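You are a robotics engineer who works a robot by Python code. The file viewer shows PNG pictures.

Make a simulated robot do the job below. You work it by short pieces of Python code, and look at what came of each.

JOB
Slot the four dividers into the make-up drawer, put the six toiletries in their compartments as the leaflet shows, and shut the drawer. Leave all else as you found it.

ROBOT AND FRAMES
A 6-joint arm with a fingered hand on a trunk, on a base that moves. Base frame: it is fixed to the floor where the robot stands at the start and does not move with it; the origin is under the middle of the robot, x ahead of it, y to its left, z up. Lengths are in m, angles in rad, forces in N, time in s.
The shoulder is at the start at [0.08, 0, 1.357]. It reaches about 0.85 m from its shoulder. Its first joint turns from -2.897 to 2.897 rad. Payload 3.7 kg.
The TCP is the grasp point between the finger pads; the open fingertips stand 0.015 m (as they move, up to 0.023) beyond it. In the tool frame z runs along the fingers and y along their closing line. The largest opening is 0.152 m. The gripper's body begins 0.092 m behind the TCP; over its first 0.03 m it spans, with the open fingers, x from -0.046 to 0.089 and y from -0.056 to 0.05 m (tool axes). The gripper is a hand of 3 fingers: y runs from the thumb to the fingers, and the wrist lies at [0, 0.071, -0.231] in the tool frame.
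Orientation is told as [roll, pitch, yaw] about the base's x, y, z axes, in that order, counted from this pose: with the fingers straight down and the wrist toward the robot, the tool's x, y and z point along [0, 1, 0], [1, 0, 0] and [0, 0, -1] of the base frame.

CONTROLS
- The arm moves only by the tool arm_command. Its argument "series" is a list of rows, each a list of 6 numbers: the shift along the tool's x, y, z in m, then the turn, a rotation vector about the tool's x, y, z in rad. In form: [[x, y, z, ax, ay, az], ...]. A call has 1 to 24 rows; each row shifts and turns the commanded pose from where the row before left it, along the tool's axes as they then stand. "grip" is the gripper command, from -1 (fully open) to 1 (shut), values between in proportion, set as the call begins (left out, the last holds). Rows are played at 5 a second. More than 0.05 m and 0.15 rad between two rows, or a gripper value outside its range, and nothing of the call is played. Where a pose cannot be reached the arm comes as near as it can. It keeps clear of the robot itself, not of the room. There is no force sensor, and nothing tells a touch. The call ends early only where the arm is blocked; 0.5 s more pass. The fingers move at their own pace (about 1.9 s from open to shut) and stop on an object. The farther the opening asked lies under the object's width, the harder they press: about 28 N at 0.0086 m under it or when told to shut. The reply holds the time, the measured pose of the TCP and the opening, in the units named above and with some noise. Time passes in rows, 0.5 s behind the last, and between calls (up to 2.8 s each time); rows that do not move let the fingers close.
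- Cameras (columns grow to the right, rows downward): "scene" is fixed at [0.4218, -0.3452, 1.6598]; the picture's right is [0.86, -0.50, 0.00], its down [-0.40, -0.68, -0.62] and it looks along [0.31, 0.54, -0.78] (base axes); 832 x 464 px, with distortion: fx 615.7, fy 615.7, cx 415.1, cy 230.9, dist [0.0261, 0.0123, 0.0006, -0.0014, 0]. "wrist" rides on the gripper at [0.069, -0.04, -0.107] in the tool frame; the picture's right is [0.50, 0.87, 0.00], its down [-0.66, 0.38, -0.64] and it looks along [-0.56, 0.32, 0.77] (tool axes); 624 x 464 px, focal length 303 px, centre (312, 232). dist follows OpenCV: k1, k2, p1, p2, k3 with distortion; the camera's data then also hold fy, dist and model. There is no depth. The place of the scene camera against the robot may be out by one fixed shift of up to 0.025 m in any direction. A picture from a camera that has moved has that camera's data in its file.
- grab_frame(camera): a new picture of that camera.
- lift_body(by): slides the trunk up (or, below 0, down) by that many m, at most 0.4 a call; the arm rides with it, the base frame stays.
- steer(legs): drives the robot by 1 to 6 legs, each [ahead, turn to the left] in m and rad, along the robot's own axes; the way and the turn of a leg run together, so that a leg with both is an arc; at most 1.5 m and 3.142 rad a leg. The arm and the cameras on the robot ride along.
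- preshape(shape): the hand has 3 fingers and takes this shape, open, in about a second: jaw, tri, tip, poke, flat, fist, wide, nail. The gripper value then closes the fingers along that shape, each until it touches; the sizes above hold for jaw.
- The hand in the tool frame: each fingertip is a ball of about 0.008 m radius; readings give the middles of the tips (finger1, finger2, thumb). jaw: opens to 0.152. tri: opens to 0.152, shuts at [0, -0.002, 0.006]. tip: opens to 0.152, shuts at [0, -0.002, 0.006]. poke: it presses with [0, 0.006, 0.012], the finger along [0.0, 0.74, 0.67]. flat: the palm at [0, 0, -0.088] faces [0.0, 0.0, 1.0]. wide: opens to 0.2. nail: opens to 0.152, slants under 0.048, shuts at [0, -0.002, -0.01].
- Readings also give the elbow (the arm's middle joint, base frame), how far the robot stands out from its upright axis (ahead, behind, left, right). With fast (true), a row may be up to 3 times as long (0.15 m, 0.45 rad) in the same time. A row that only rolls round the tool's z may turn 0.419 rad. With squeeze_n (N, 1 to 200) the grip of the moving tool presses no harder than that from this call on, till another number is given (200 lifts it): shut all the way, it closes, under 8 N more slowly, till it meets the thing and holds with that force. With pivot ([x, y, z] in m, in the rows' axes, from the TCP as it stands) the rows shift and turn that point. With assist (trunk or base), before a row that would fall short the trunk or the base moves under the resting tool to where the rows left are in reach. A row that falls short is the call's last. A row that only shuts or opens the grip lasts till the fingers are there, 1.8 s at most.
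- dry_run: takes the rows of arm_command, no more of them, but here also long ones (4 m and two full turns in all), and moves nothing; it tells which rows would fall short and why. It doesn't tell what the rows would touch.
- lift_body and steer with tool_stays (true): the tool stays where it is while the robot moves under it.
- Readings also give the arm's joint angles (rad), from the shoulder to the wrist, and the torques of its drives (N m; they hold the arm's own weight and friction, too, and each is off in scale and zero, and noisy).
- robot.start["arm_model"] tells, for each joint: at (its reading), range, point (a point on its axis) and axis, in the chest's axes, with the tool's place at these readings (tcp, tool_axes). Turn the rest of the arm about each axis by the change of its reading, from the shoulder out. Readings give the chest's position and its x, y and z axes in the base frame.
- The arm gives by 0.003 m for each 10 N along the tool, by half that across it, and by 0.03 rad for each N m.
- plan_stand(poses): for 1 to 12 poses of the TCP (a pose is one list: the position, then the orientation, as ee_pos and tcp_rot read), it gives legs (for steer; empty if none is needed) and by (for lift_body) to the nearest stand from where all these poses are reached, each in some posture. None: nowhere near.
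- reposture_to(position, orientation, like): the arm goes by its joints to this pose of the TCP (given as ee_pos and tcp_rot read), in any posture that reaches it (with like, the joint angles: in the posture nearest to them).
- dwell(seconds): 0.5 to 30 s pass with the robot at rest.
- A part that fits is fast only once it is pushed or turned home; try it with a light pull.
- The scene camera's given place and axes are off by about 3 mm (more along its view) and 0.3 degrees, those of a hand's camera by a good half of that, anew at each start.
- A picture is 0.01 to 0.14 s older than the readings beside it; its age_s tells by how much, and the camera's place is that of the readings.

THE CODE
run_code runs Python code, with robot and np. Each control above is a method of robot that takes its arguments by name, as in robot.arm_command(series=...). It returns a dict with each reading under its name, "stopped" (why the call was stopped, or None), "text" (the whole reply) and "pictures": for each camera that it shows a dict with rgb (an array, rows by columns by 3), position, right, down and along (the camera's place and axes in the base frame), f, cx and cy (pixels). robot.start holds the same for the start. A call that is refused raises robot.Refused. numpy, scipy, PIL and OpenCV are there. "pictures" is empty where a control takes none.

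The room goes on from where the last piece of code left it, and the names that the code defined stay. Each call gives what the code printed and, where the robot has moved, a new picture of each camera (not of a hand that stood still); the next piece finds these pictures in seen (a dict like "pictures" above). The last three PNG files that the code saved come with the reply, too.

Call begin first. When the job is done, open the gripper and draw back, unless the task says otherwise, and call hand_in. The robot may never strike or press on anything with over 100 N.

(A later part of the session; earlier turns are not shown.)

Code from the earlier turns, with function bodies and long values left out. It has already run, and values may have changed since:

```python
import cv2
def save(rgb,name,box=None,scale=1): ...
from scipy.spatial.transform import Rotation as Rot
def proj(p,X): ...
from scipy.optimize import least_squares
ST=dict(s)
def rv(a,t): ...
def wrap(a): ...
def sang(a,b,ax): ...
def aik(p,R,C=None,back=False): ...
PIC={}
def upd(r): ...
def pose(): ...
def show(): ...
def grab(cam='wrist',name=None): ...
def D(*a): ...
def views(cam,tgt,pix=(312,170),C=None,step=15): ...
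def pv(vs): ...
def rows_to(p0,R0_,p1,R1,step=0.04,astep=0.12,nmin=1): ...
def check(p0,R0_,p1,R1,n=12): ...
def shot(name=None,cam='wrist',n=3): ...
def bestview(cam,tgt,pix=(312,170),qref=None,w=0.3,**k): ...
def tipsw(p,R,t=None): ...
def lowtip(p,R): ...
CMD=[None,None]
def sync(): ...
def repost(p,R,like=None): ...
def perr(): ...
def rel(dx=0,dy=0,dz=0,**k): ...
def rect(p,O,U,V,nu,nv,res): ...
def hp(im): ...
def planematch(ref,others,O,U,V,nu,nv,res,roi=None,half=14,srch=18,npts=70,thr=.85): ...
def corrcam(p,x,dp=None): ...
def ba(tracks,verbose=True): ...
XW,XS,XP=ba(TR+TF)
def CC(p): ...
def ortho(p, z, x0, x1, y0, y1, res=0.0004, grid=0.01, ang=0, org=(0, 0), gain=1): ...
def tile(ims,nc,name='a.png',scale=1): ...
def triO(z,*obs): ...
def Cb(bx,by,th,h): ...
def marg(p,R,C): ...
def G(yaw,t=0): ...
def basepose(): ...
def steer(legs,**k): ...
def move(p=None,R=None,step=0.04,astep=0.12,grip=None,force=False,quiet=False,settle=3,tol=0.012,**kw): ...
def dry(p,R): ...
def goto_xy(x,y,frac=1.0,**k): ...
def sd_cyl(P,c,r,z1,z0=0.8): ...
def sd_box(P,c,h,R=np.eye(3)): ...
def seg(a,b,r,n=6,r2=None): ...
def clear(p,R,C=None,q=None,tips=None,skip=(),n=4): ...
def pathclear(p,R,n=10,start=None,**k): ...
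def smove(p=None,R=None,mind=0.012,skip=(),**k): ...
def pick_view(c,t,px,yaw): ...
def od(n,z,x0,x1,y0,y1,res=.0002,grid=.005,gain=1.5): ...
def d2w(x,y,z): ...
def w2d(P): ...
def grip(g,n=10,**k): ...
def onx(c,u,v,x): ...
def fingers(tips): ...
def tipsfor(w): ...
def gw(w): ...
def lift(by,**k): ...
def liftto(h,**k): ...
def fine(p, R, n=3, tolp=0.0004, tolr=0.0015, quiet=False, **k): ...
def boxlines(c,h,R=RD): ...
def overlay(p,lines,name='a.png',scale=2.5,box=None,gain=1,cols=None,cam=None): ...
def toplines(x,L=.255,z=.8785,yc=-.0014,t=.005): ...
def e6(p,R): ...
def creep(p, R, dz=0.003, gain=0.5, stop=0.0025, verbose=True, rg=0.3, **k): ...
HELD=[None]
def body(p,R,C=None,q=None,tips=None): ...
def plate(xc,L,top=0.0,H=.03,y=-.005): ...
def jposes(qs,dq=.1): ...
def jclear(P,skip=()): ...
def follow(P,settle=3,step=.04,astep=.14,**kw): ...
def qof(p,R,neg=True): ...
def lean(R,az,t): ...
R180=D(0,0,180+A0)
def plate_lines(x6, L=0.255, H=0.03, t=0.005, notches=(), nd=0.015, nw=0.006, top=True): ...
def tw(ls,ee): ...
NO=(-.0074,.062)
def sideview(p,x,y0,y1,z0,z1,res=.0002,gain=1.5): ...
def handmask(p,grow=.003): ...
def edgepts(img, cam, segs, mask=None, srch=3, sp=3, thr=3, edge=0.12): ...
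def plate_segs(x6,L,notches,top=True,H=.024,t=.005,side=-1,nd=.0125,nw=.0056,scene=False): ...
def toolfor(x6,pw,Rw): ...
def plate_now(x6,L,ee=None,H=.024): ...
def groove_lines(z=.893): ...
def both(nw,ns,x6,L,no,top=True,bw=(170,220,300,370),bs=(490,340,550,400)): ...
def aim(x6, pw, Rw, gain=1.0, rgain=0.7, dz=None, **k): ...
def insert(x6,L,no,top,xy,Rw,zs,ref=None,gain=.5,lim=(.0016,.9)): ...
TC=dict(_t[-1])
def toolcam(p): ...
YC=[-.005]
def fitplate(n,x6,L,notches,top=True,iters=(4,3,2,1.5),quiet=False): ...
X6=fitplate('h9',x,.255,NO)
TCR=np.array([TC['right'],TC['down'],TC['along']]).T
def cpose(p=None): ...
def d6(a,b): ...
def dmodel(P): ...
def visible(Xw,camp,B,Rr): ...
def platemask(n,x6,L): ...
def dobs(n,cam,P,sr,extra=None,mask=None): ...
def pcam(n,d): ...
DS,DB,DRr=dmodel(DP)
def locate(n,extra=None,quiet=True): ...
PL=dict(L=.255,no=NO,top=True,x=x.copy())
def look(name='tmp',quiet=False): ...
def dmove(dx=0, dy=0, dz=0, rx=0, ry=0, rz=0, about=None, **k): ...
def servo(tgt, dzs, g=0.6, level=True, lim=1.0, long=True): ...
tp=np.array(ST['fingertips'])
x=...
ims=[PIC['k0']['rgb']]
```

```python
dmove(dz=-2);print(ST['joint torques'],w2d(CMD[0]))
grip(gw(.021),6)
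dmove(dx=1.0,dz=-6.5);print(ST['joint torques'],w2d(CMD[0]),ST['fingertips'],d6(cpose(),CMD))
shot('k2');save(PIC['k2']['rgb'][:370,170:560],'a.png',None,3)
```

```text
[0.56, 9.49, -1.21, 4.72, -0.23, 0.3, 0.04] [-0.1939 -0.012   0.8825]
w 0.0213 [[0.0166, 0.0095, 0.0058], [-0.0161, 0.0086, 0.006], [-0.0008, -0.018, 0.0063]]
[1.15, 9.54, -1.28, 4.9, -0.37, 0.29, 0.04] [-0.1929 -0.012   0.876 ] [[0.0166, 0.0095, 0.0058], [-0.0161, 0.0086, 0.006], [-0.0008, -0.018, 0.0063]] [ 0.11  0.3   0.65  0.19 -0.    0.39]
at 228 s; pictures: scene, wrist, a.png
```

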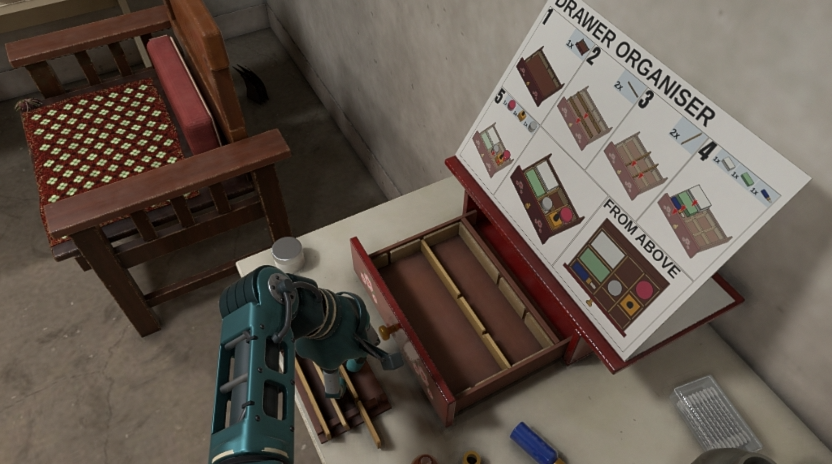

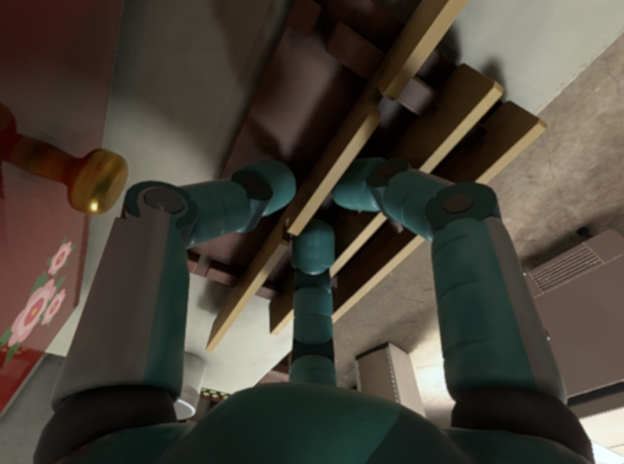

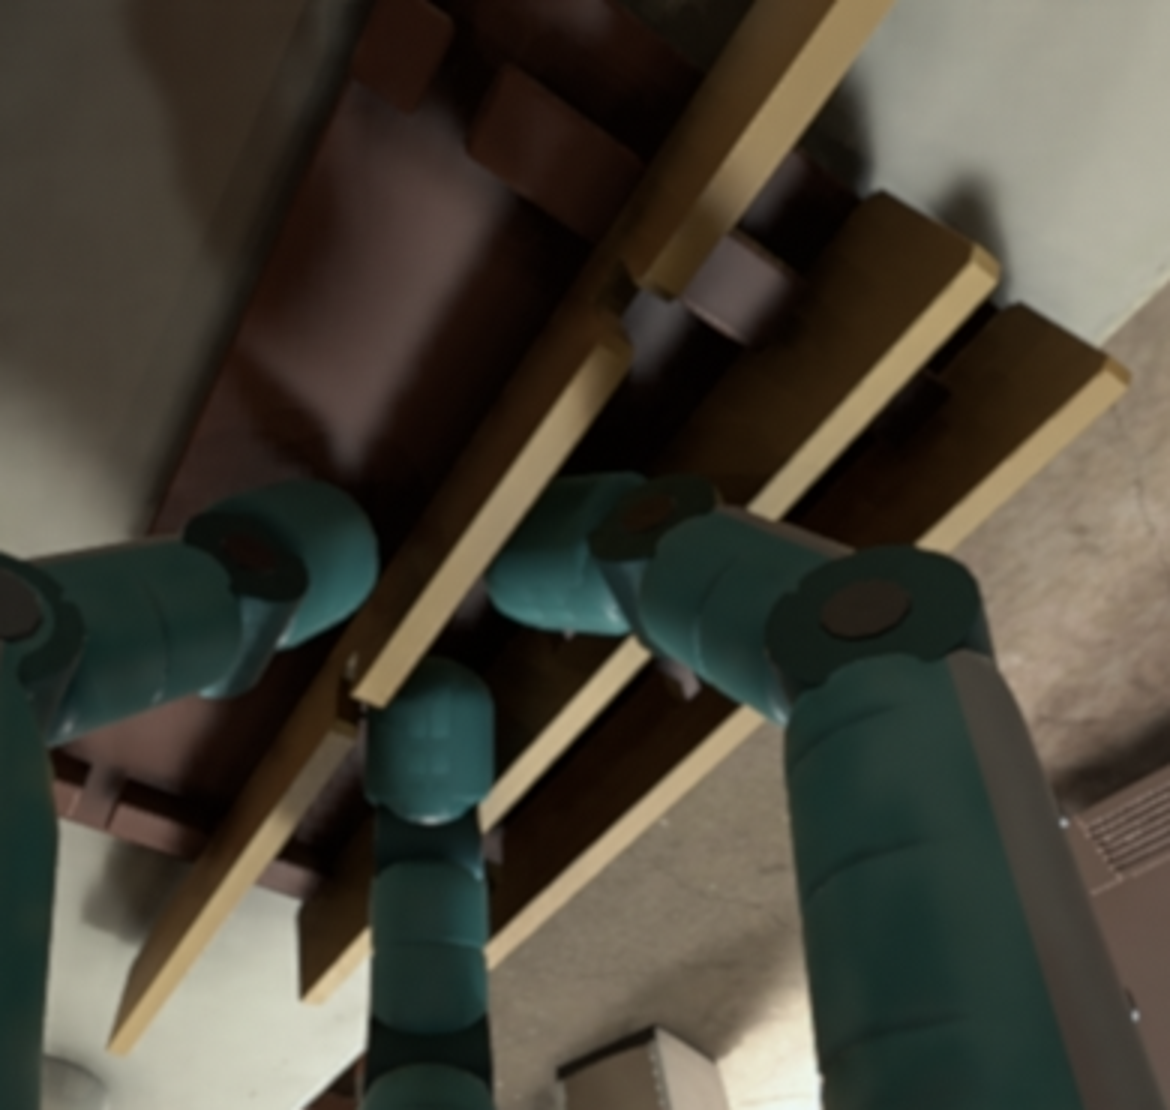

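```python
def fitplate(n,x6,L,notches,top=True,iters=(4,3,2,1.5),quiet=False,yc=None,sy=.0006):
    c=TC;img=PIC[n]['rgb'];mk=handmask(n);x0=x6.copy();yc=YC[0] if yc is None else yc;x=np.r_[x6,.0048]
    for sr in iters:
        S0_=plate_segs(x[:6],L,notches,top,t=x[6]);E=edgepts(img,c,S0_,mk,sr)
        K=np.array([e[0] for e in E]);T=np.array([e[1] for e in E])[:,None];U=np.array([e[2] for e in E]);N=np.array([e[3] for e in E])
        cnt=np.bincount(K,minlength=len(S0_))[K];Wt=np.sqrt(np.minimum(3,12/cnt))
        def f(x):
            S=np.array(plate_segs(x[:6],L,notches,top,t=x[6]));X=S[K,0]*(1-T)+S[K,1]*T
            Rm=Rot.from_rotvec(x[3:6]).as_matrix();d=Rm[:,1]@(np.array([0,yc,.006])-x[:3])
            e=((proj(c,X)-U)*N).sum(1)/.4;e=np.sign(e)*np.sqrt(2*(np.sqrt(1+e*e)-1))
            return np.r_[e*Wt,d/sy,(x[:3]-x0[:3])/.003,(x[6]-.0048)/.0003]
        r=least_squares(f,x,x_scale=1e-3);x=r.x
    if not quiet: print('plate mm',(x[:3]*1000).round(2),'deg',np.degrees(x[3:6]).round(2),'t %.2f'%(x[6]*1000),'n',len(E))
    return x[:6]
fitplate('k2',np.array([-.0105,-.003,-.002,0,0,0.]),.255,NO,yc=-.003,sy=.003)
fitplate('j4',np.array([-.0105,-.004,.004,0,.02,0.]),.255,NO)
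fitplate('h7',X6,.255,NO,yc=-.005)
dmove(dx=-1.3,grip=1,squeeze_n=20);grip(1,4)
tp=np.array(ST['fingertips']);YC[0]=(tp[2,1]+tp[:2,1].mean())/2
shot('k3');x=fitplate('k3',np.array([-.0105,-.004,-.002,0,0,0.]),.255,NO)
dmove(dz=9);shot('k4');x=fitplate('k4',x,.255,NO);print(ST['fingertips'],ST['gripper_width'])
overlay('k4',plate_lines(x,H=.024,notches=NO,nd=.0125,nw=.0056),'b.png',3,(170,0,490,370),1.5,cam=TC)
```

```text
plate mm [-9.2  -4.3  -5.86] deg [-1.    2.16 -0.24] t 4.71 n 333
plate mm [-9.86 -5.25  1.19] deg [-1.14  2.22  0.04] t 4.70 n 283
plate mm [-15.63  -4.98   0.23] deg [-2.71  2.44 -0.3 ] t 4.88 n 283
w 0.0063 [[0.0051, 0.0026, 0.0049], [-0.0064, 0.0026, 0.0037], [-0.0002, -0.0132, 0.006]]
plate mm [-8.77 -4.81 -2.35] deg [-1.34  2.2   0.07] t 4.95 n 292
plate mm [-8.93 -4.54 -1.54] deg [-1.45  1.98  0.2 ] t 5.06 n 294
[[0.0051, 0.0026, 0.0049], [-0.0064, 0.0026, 0.0037], [-0.0002, -0.0132, 0.006]] 0.0063
at 232 s; pictures: scene, wrist, b.png
```

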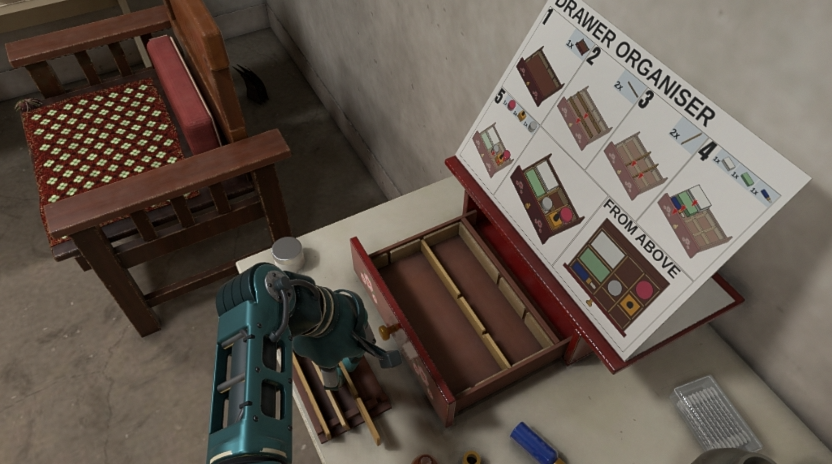

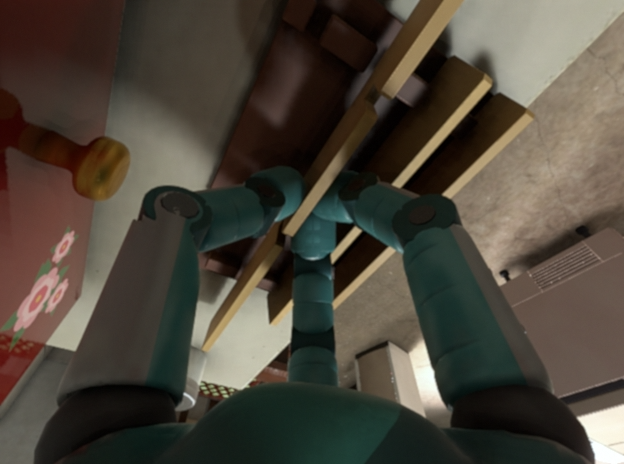

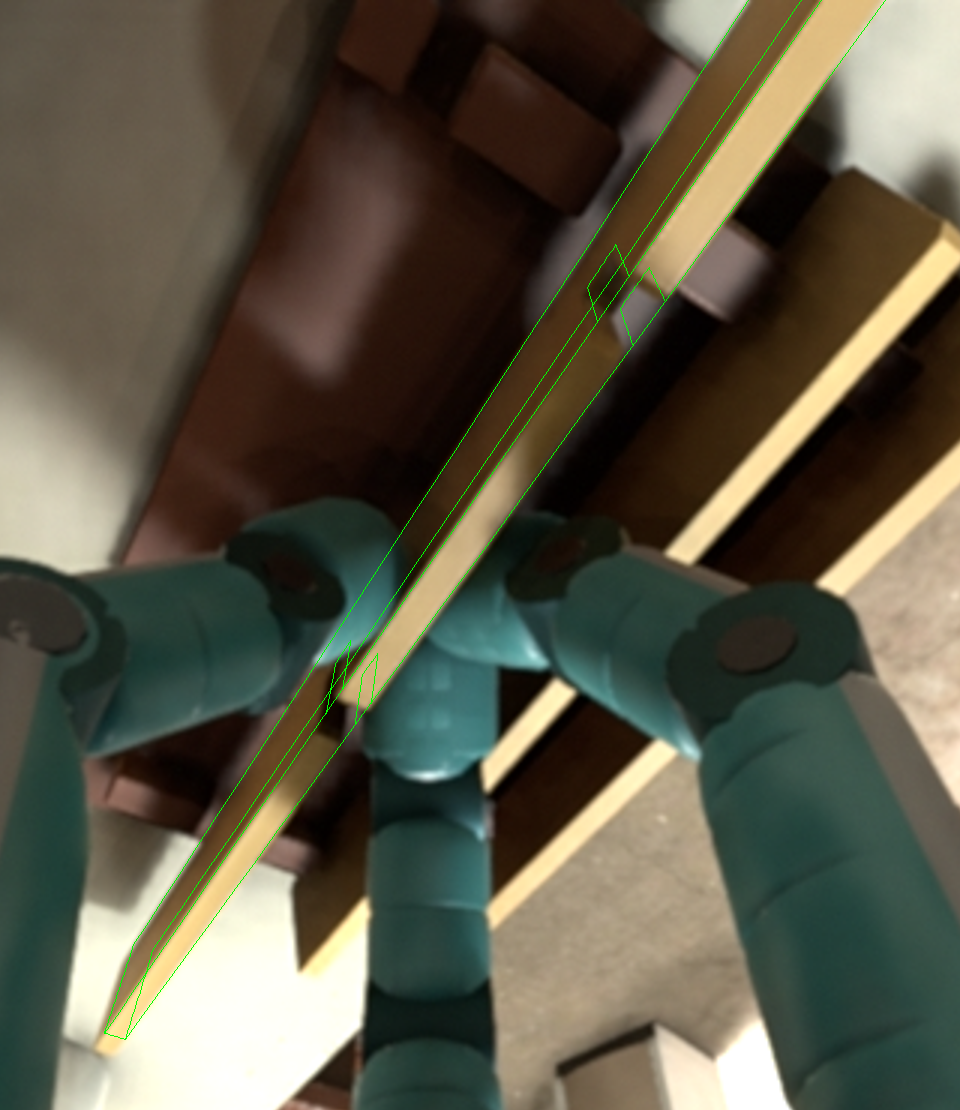

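```python
def fitplate(n,x6,L,notches,top=True,iters=(4,3,2,1.5),quiet=False,yc=None,sy=.0006,pts=()):
    c=TC;img=PIC[n]['rgb'];mk=handmask(n);x0=x6.copy();yc=YC[0] if yc is None else yc;x=np.r_[x6,.0048]
    PP=np.array([p[0] for p in pts]).reshape(-1,3);PU=np.array([p[1] for p in pts]).reshape(-1,2)
    for sr in iters:
        S0_=plate_segs(x[:6],L,notches,top,t=x[6]);E=edgepts(img,c,S0_,mk,sr)
        K=np.array([e[0] for e in E]);T=np.array([e[1] for e in E])[:,None];U=np.array([e[2] for e in E]);N=np.array([e[3] for e in E])
        cnt=np.bincount(K,minlength=len(S0_))[K];Wt=np.sqrt(np.minimum(3,8/cnt))
        def f(x):
            S=np.array(plate_segs(x[:6],L,notches,top,t=x[6]));X=S[K,0]*(1-T)+S[K,1]*T
            Rm=Rot.from_rotvec(x[3:6]).as_matrix();d=Rm[:,1]@(np.array([0,yc,.006])-x[:3])
            e=((proj(c,X)-U)*N).sum(1)/.4;e=np.sign(e)*np.sqrt(2*(np.sqrt(1+e*e)-1))
            ep=((proj(c,x[:3]+PP@Rm.T)-PU)/.3).ravel() if len(PP) else []
            return np.r_[e*Wt,d/sy,(x[:3]-x0[:3])/.003,(x[4]-x0[4])/.01,(x[6]-.0048)/.0003,ep]
        r=least_squares(f,x,x_scale=1e-3);x=r.x
    if not quiet: print('plate mm',(x[:3]*1000).round(2),'deg',np.degrees(x[3:6]).round(2),'t %.2f'%(x[6]*1000),'n',len(E))
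    return x[:6]
xa=fitplate('k2',np.array([-.0105,-.003,-.002,0,0,0.]),.255,NO,yc=-.003,sy=.003,pts=[((-.1275,0,0),(170+118/3-.5,1054/3-.5))])
xb=fitplate('k4',np.array([-.0105,-.005,-.002,0,0,0.]),.255,NO,pts=[((-.1275,0,0),(170+104/3-.5,1055/3-.5))])
xc=fitplate('k4',xb,.255,NO)
tile([overlay(n,plate_lines(x_,H=.024,notches=NO,nd=.0125,nw=.0056),None,3,(190,0,470,370),1.5,cam=TC) for n,x_ in[('k2',xa),('k4',xc)]],2)
```

```text
plate mm [-9.63 -3.68 -4.18] deg [-0.68  1.56 -0.06] t 4.82 n 336
plate mm [-8.96 -5.   -3.06] deg [-1.65  0.5   0.63] t 5.03 n 289
plate mm [-8.91 -5.1  -3.28] deg [-1.7   0.62  0.61] t 5.02 n 292
at 232 s; pictures: a.png
```

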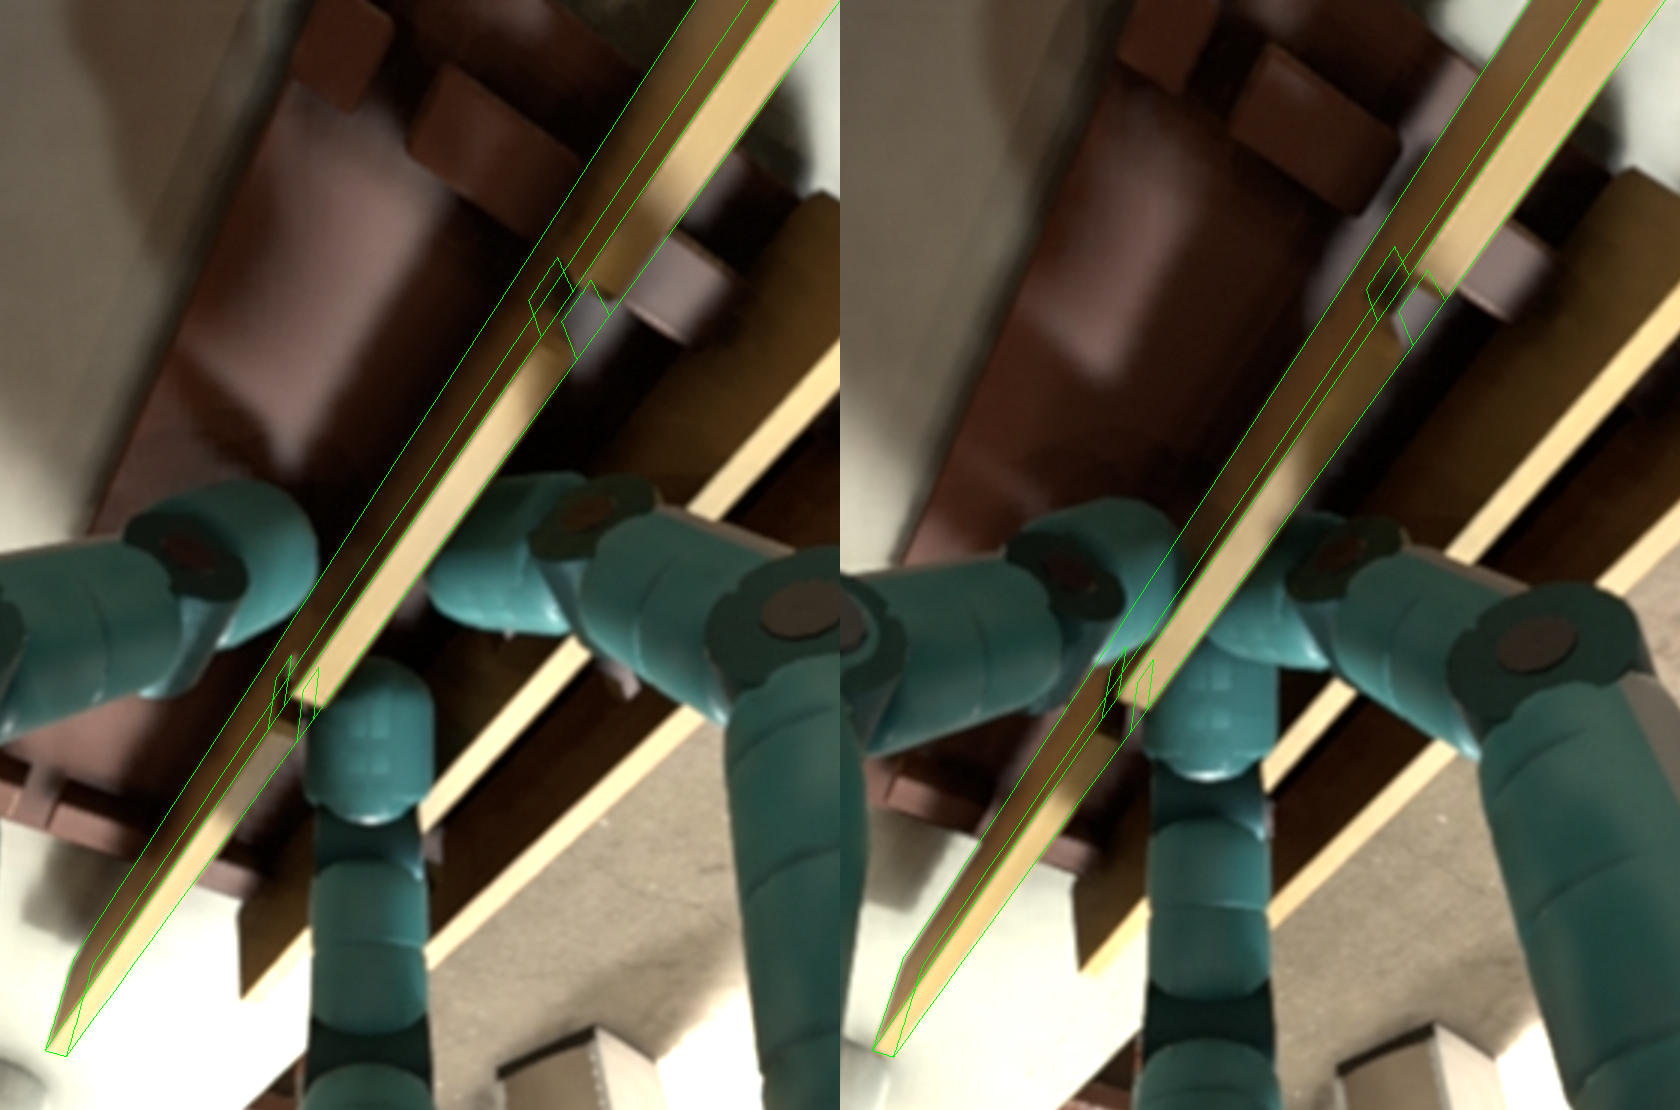

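```python
PL['x']=xc;HELD[0]=plate(-.009,.255,top=-.003,H=.022)
dmove(dz=100,step=.015)
p,R=toolfor(xc,d2w(-.0475,-.0018,.985),R180);smove(p,R,step=.025)
pf,_=toolfor(xc,d2w(-.0475,-.0018,.8895),R180);print('at end',clear(pf,R,skip=['drawer']),clear(pf,R,skip=['drawer'],tips=tipsfor(.022)))
p,R=toolfor(xc,d2w(-.0475,-.0018,.934),R180);smove(p+[0.001,-.001,0],R,step=.01,mind=.003)
def maskplates(n,xs=(),ys=()):
    c=CC(n);m=np.zeros((464,624),np.uint8)
    for cen,h in [((x,-.0014),(.005,.129)) for x in xs]+[((-.003,y),(.088,.005)) for y in ys]:
        P=np.array([q for l in boxlines(d2w(*cen,.878),(*h,.014)) for q in np.linspace(*l,14)]);P=P[(P-c['position'])@c['along']>.03]
        uv=np.clip(proj(c,P),-3000,3000).astype(np.int32);cv2.fillConvexPoly(m,cv2.convexHull(uv),1)
    return m
PL['xs']=[.0117];PL['ys']=[]
def look(name='tmp',quiet=False,iters=(3,2,1.5)):
    shot(name,n=2);x=fitplate(name,PL['x'],PL['L'],PL['no'],PL['top'],iters=iters,quiet=quiet);PL['x']=x
    ee=locate(name,platemask(name,x,PL['L'])|maskplates(name,PL['xs'],PL['ys']),quiet);PIC[name]['ee']=ee;PL['ee']=ee
    a=plate_now(x,PL['L'],ee);print('  vis-cmd',d6(ee,CMD),'tq',ST['joint torques']);return a
look('k5');shot('hs','scene',5);both('k5','hs',PL['x'],.255,NO,bs=(455,355,515,415))
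overlay('k5',list(DS)+tw(plate_lines(PL['x'],H=.024,notches=NO,nd=.0125,nw=.0056),PL['ee']),'c.png',2.2,None,1.4)
```

```text
clear [(0.02, 'held', 'front'), (0.029, 'fing', 'front')]
err mm [ 1.6  0.8 -0.8] deg [0.26 0.27 0.18] t 236.6 ee [0.6729, 0.0308, 0.9807] rpy deg [ -0.86   1.43 178.88] w 0.0063 q [-0.216, 0.405, 0.0, 1.436, -0.538, -1.353, -2.276] chest [0.2502, -0.3419, 1.4726] base [0.247, -0.3428, 0.642]
at end [(0.005, 'fing', 'front'), (0.023, 'held', 'table'), (0.026, 'fing', 'knob'), (0.027, 'palm', 'front')] [(0.0, 'fing', 'front'), (0.021, 'fing', 'knob'), (0.023, 'held', 'table'), (0.027, 'palm', 'front')]
clear [(0.007, 'held', 'drawer'), (0.017, 'fing', 'drawer')]
err mm [-1.2  3.4  0. ] deg [0.14 0.27 0.18] t 238.5 ee [0.6711, 0.0324, 0.9305] rpy deg [ -0.74   1.43 178.88] w 0.0063 q [-0.222, 0.396, 0.0, 1.258, -0.571, -1.196, -2.169] chest [0.2505, -0.3417, 1.4726] base [0.247, -0.3428, 0.642]
plate mm [-9.12 -4.92 -2.91] deg [-1.42  0.16  0.27] t 5.14 n 292
locate [ 1.4  0.8 -0.1 -0.5  3.1 -0.3] 277
  bottom ends [-48.7 126.2 911. ] [ -46.2 -128.8  908.3] top mid [-47.4  -1.6 933.6]
  vis-cmd [-0.73  0.99  0.02  0.16  0.4   0.2 ] tq [1.23, 13.3, -1.07, 4.96, -0.37, 0.68, 0.1]
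at 239 s; pictures: scene, wrist, a.png, b.png, c.png
```

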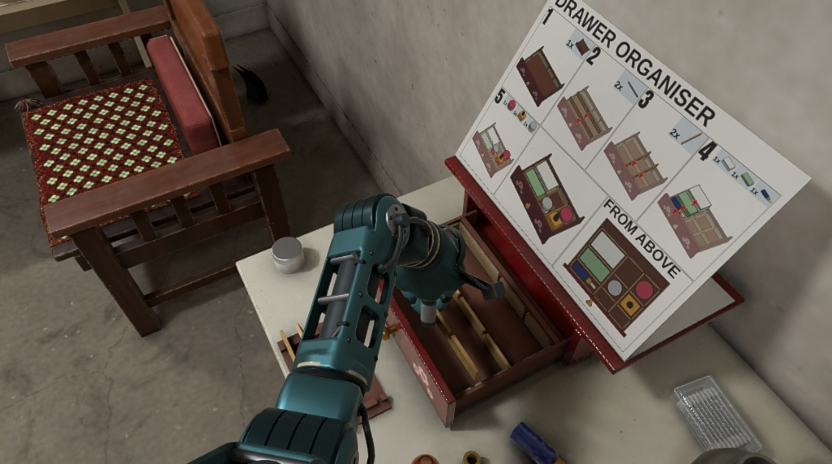

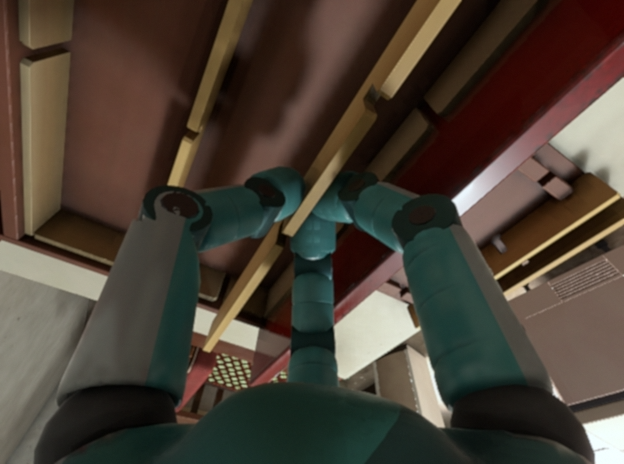

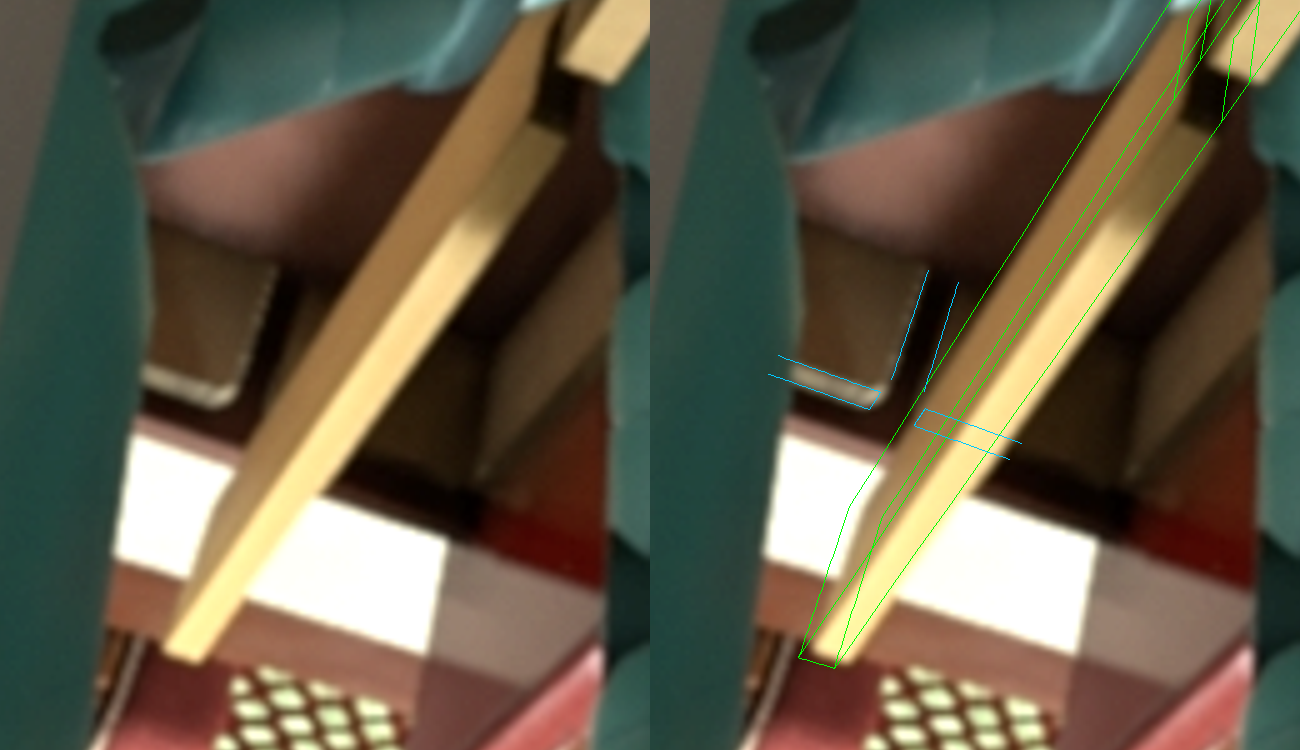

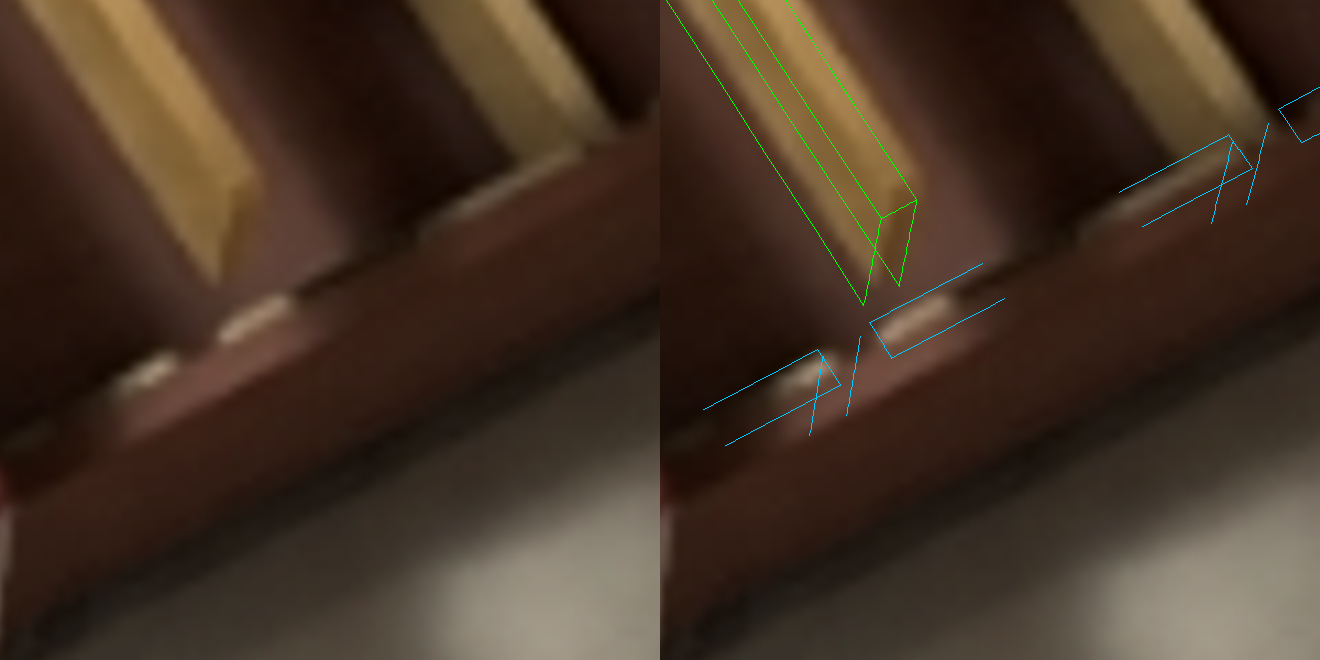

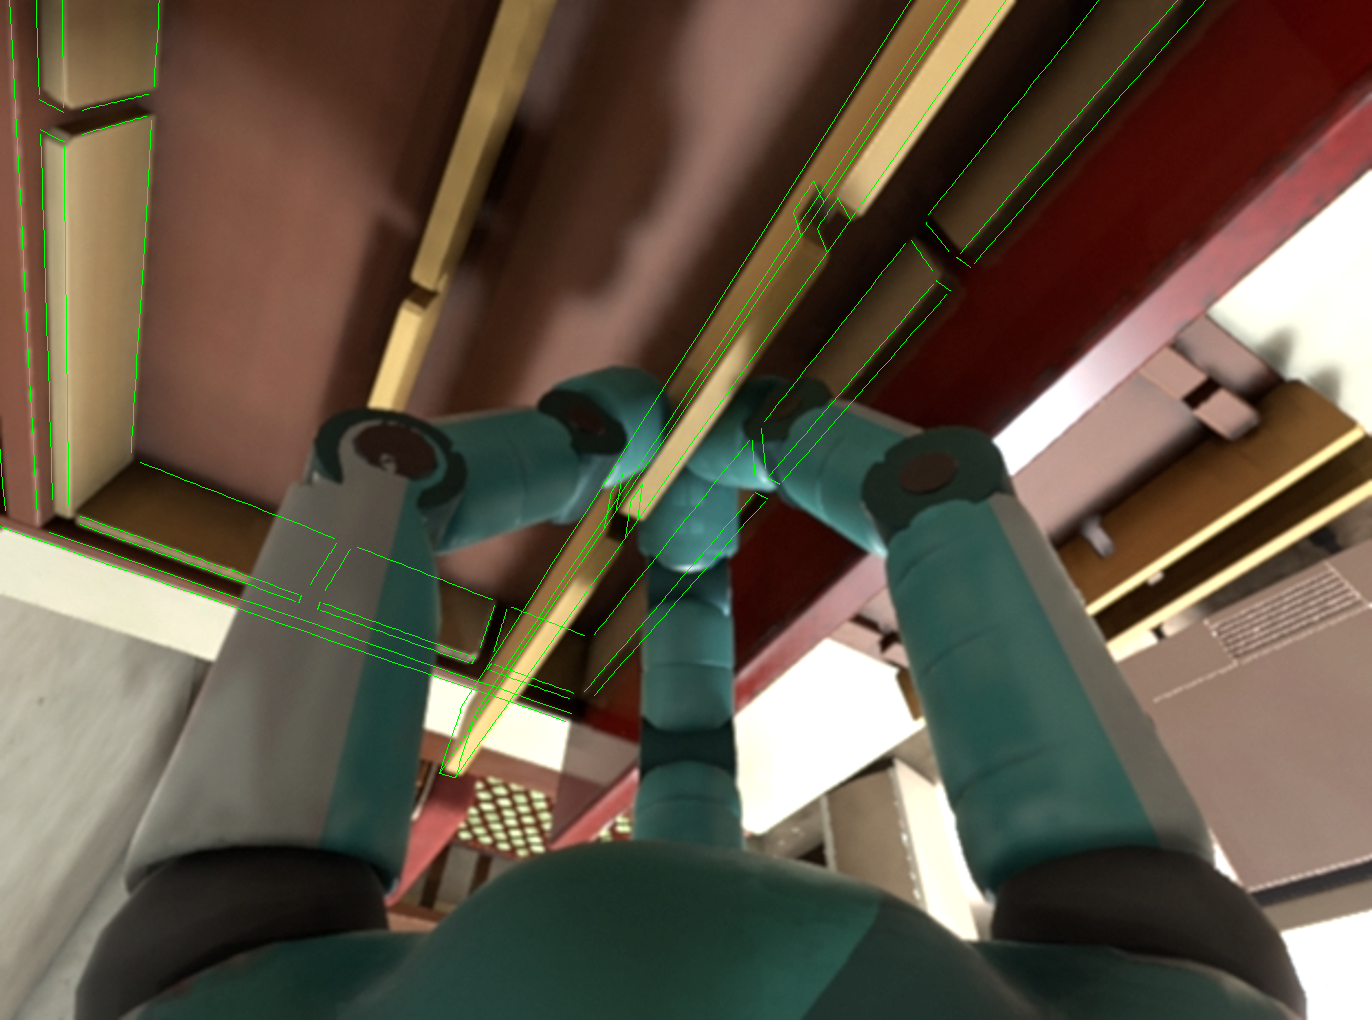

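```python
x7=fitplate('h9',X6,.255,NO,yc=-.005)
def zz(n,x): 
    ls=plate_lines(x,H=.024,notches=NO,nd=.0125,nw=.0056)
    return [overlay(n,ls,None,10,b,1.4,cam=TC) for b in[(345,80,395,130),(260,210,310,260),(185,310,235,360)]]
tile(zz('h9',x7)+zz('k5',PL['x']),3)
```

```text
plate mm [-15.7   -5.05   0.1 ] deg [-2.39  1.56  0.09] t 4.92 n 283
at 239 s; pictures: a.png
```

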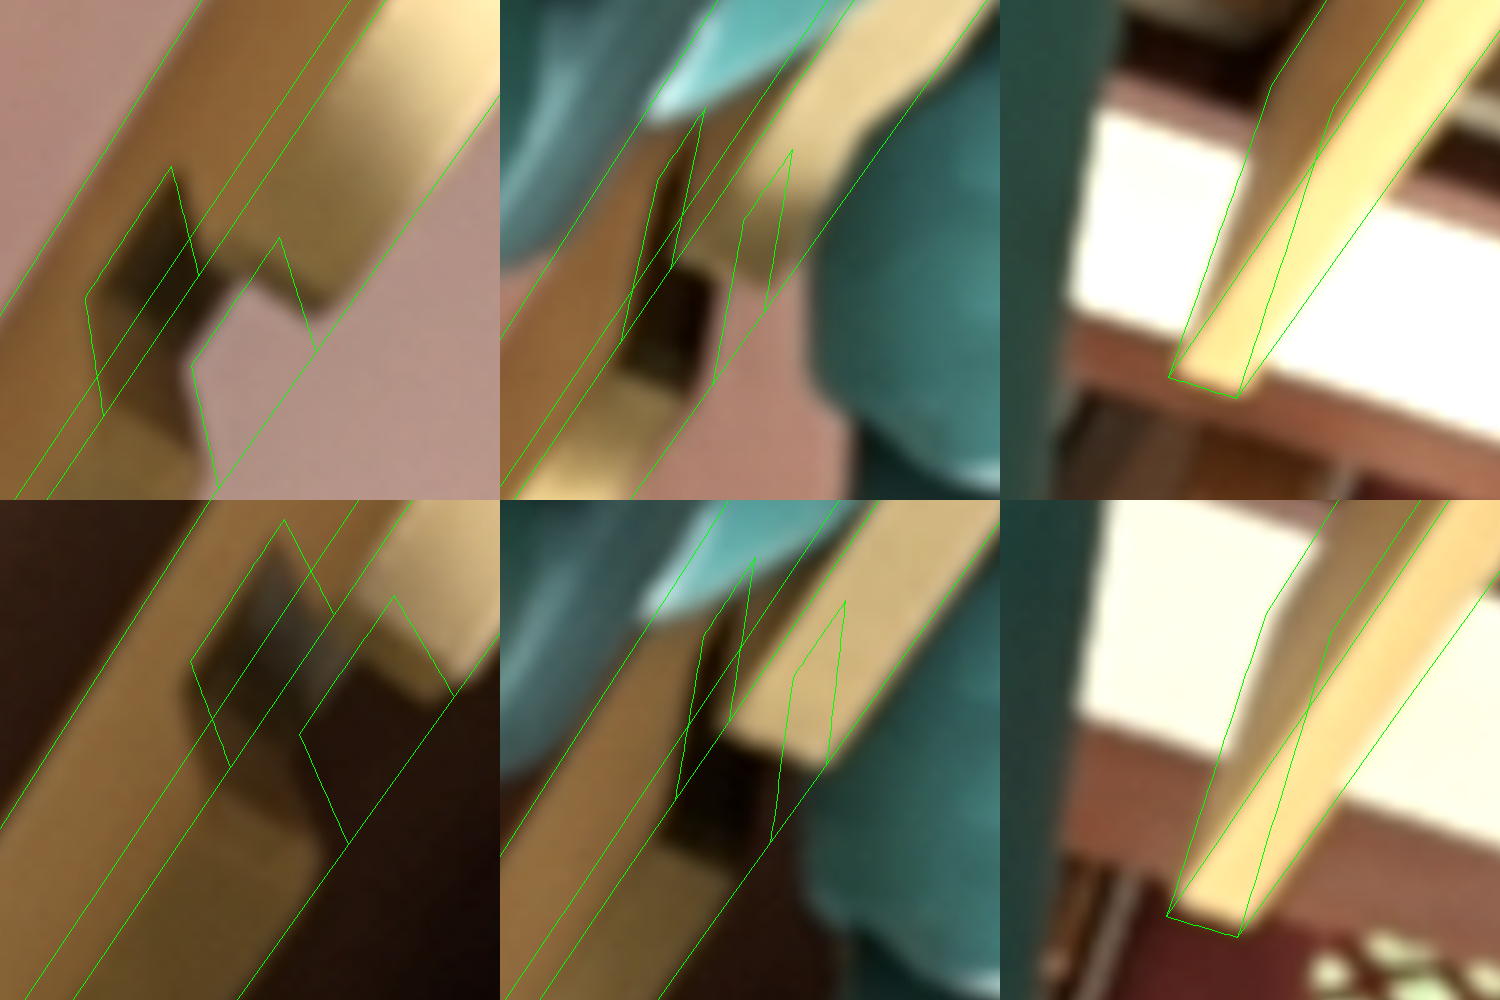

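```python
def vispic(n):
    p=dict(PIC[n]);P,R=p['ee'];Rc=R@TCR;pos=P+R@TC['position']
    Rn=Rc@Rot.from_rotvec(XW[3:]).as_matrix().T
    p['position']=pos-Rn@XW[:3];p['right'],p['down'],p['along']=Rn.T;return p
vp=vispic('k5')
tile([od(vp,.8895,0,.024,-.075,.03,res=.0001,grid=.002,gain=1.3),od(vp,.9336,-.06,-.036,-.075,.03,res=.0001,grid=.002,gain=1.3),od(vp,.8928,.07,.094,-.075,.03,res=.0001,grid=.002,gain=1.3),od(vp,.8928,-.1,-.076,-.075,.03,res=.0001,grid=.002,gain=2.3)],1)
```

```text
at 239 s; pictures: a.png
```

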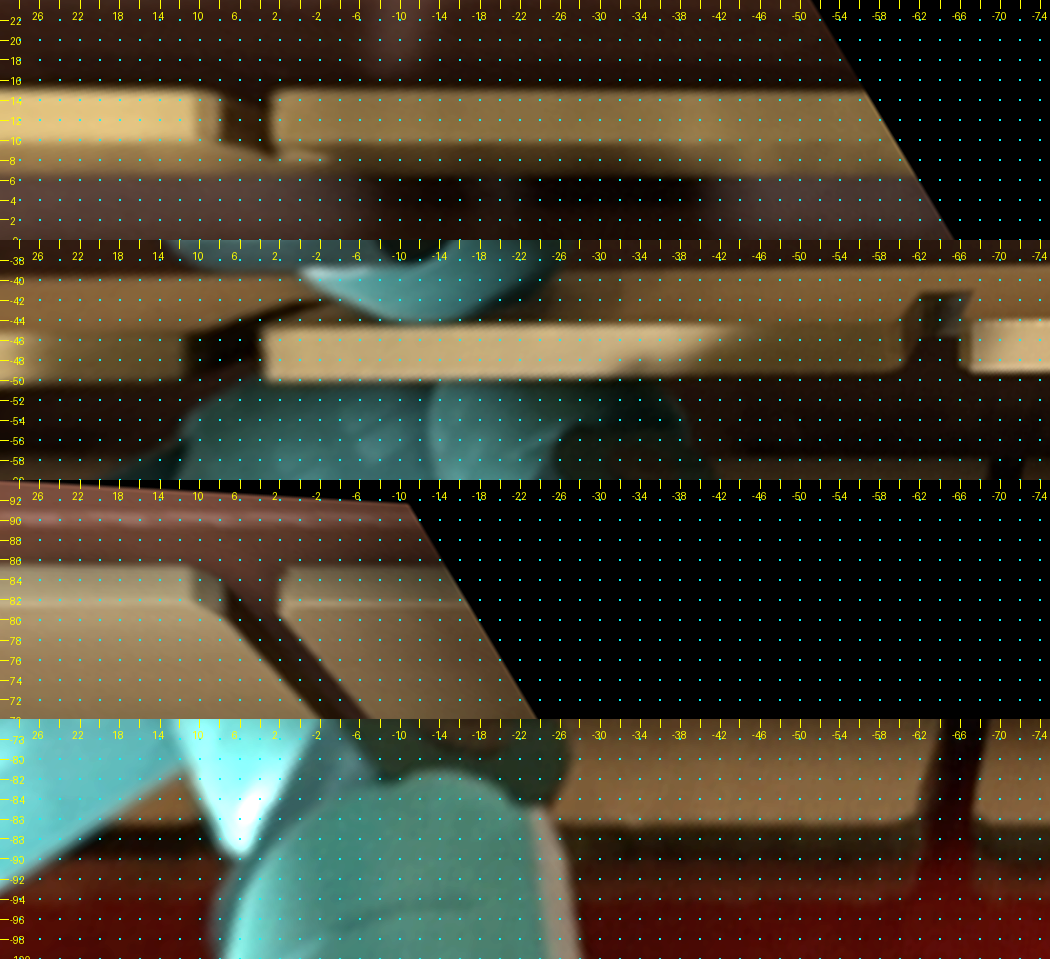

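```python
def servo(tgt,dzs,g=.6,level=True,lim=1.0,long=True,yaw0=0):
    a,b=look(quiet=True);x0=PL['x'].copy()
    for dz in dzs:
        m=(a+b)/2;d=a-b;d=d*np.sign(d[1] if long else d[0]);Lm=PL['L']*1000
        yaw=np.degrees(-d[0]/Lm if long else d[1]/Lm)-yaw0;tilt=np.degrees(d[2]/Lm)
        k=dict(rz=np.clip(-g*yaw,-.45,.45))
        if level: k['rx' if long else 'ry']=(-1 if long else 1)*g*tilt*.7
        dmove(np.clip(g*(tgt[0]-m[0]),-1,1),np.clip(g*(tgt[1]-m[1]),-1,1),dz,**k)
        a,b=look(quiet=True);dx=PL['x']-x0;print('     in hand: x %.1f dz %.1f mm, pitch %.2f, yaw %.2f'%(PL['x'][0]*1000,dx[2]*1000,np.degrees(dx[4]),np.degrees(dx[5])))
        if abs(dx[2])>.002 or abs(np.degrees(dx[4]))>lim: print('contact');return False
    return True
servo((-47.6,-2.1),[-3,-3,-3,-2,-2,-2],level=False,g=.55)
shot('hs','scene',5);both('tmp','hs',PL['x'],.255,NO,bs=(455,355,515,415))
```

```text
bottom ends [-48.4 126.3 912. ] [ -46.5 -128.6  907.5] top mid [-47.4  -1.6 933.8]
  vis-cmd [-0.75  0.93  0.03  0.17  0.39  0.21] tq [1.23, 13.3, -1.07, 4.96, -0.37, 0.68, 0.1]
  bottom ends [-47.9 124.2 910.1] [ -46.4 -130.8  904.4] top mid [-47.1  -3.8 931.2]
  vis-cmd [-0.44 -0.83  0.19  0.17  0.43  0.44] tq [1.07, 12.9, -1.02, 5.42, -0.33, 0.56, 0.06]
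     in hand: x -9.2 dz -0.3 mm, pitch -0.27, yaw 0.08
  bottom ends [-47.3 125.6 907.5] [ -48.4 -129.3  900.5] top mid [-47.7  -2.5 928. ]
  vis-cmd [-0.89 -0.14 -0.    0.17  0.49  0.12] tq [0.96, 12.6, -1.34, 5.19, -0.31, 0.58, 0.05]
     in hand: x -9.2 dz -0.3 mm, pitch -0.54, yaw 0.16
  bottom ends [-47.5 124.5 904.8] [ -48.2 -130.4  896.1] top mid [-47.8  -3.7 924.4]
  vis-cmd [-1.1  -1.27 -0.54  0.39  0.37  0.11] tq [1.12, 12.35, -1.25, 5.15, -0.35, 0.53, 0.06]
     in hand: x -9.2 dz -0.2 mm, pitch -0.70, yaw 0.22
  bottom ends [-47.4 125.6 903.1] [ -46.3 -129.3  895.2] top mid [-46.8  -2.6 923.1]
  vis-cmd [-0.18 -0.58  0.06  0.16  0.43  0.43] tq [0.81, 12.68, -1.28, 5.27, -0.33, 0.54, 0.1]
     in hand: x -9.2 dz -0.4 mm, pitch -0.74, yaw 0.22
  bottom ends [-47.4 125.9 900.4] [ -46.4 -129.   892.7] top mid [-46.9  -2.3 920.5]
  vis-cmd [ 0.21 -0.19 -0.54  0.12  0.41  0.57] tq [1.13, 12.61, -1.42, 5.08, -0.31, 0.57, 0.07]
     in hand: x -9.2 dz -0.3 mm, pitch -0.75, yaw 0.23
  bottom ends [-47.2 126.1 899. ] [ -48.2 -128.8  889.8] top mid [-47.6  -2.2 918.4]
  vis-cmd [-0.28  0.37 -0.91  0.17  0.43  0.18] tq [0.89, 12.81, -1.26, 5.3, -0.32, 0.63, 0.12]
     in hand: x -9.1 dz -0.5 mm, pitch -1.05, yaw 0.17
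contact
at 246 s; pictures: scene, wrist, a.png, b.png
```

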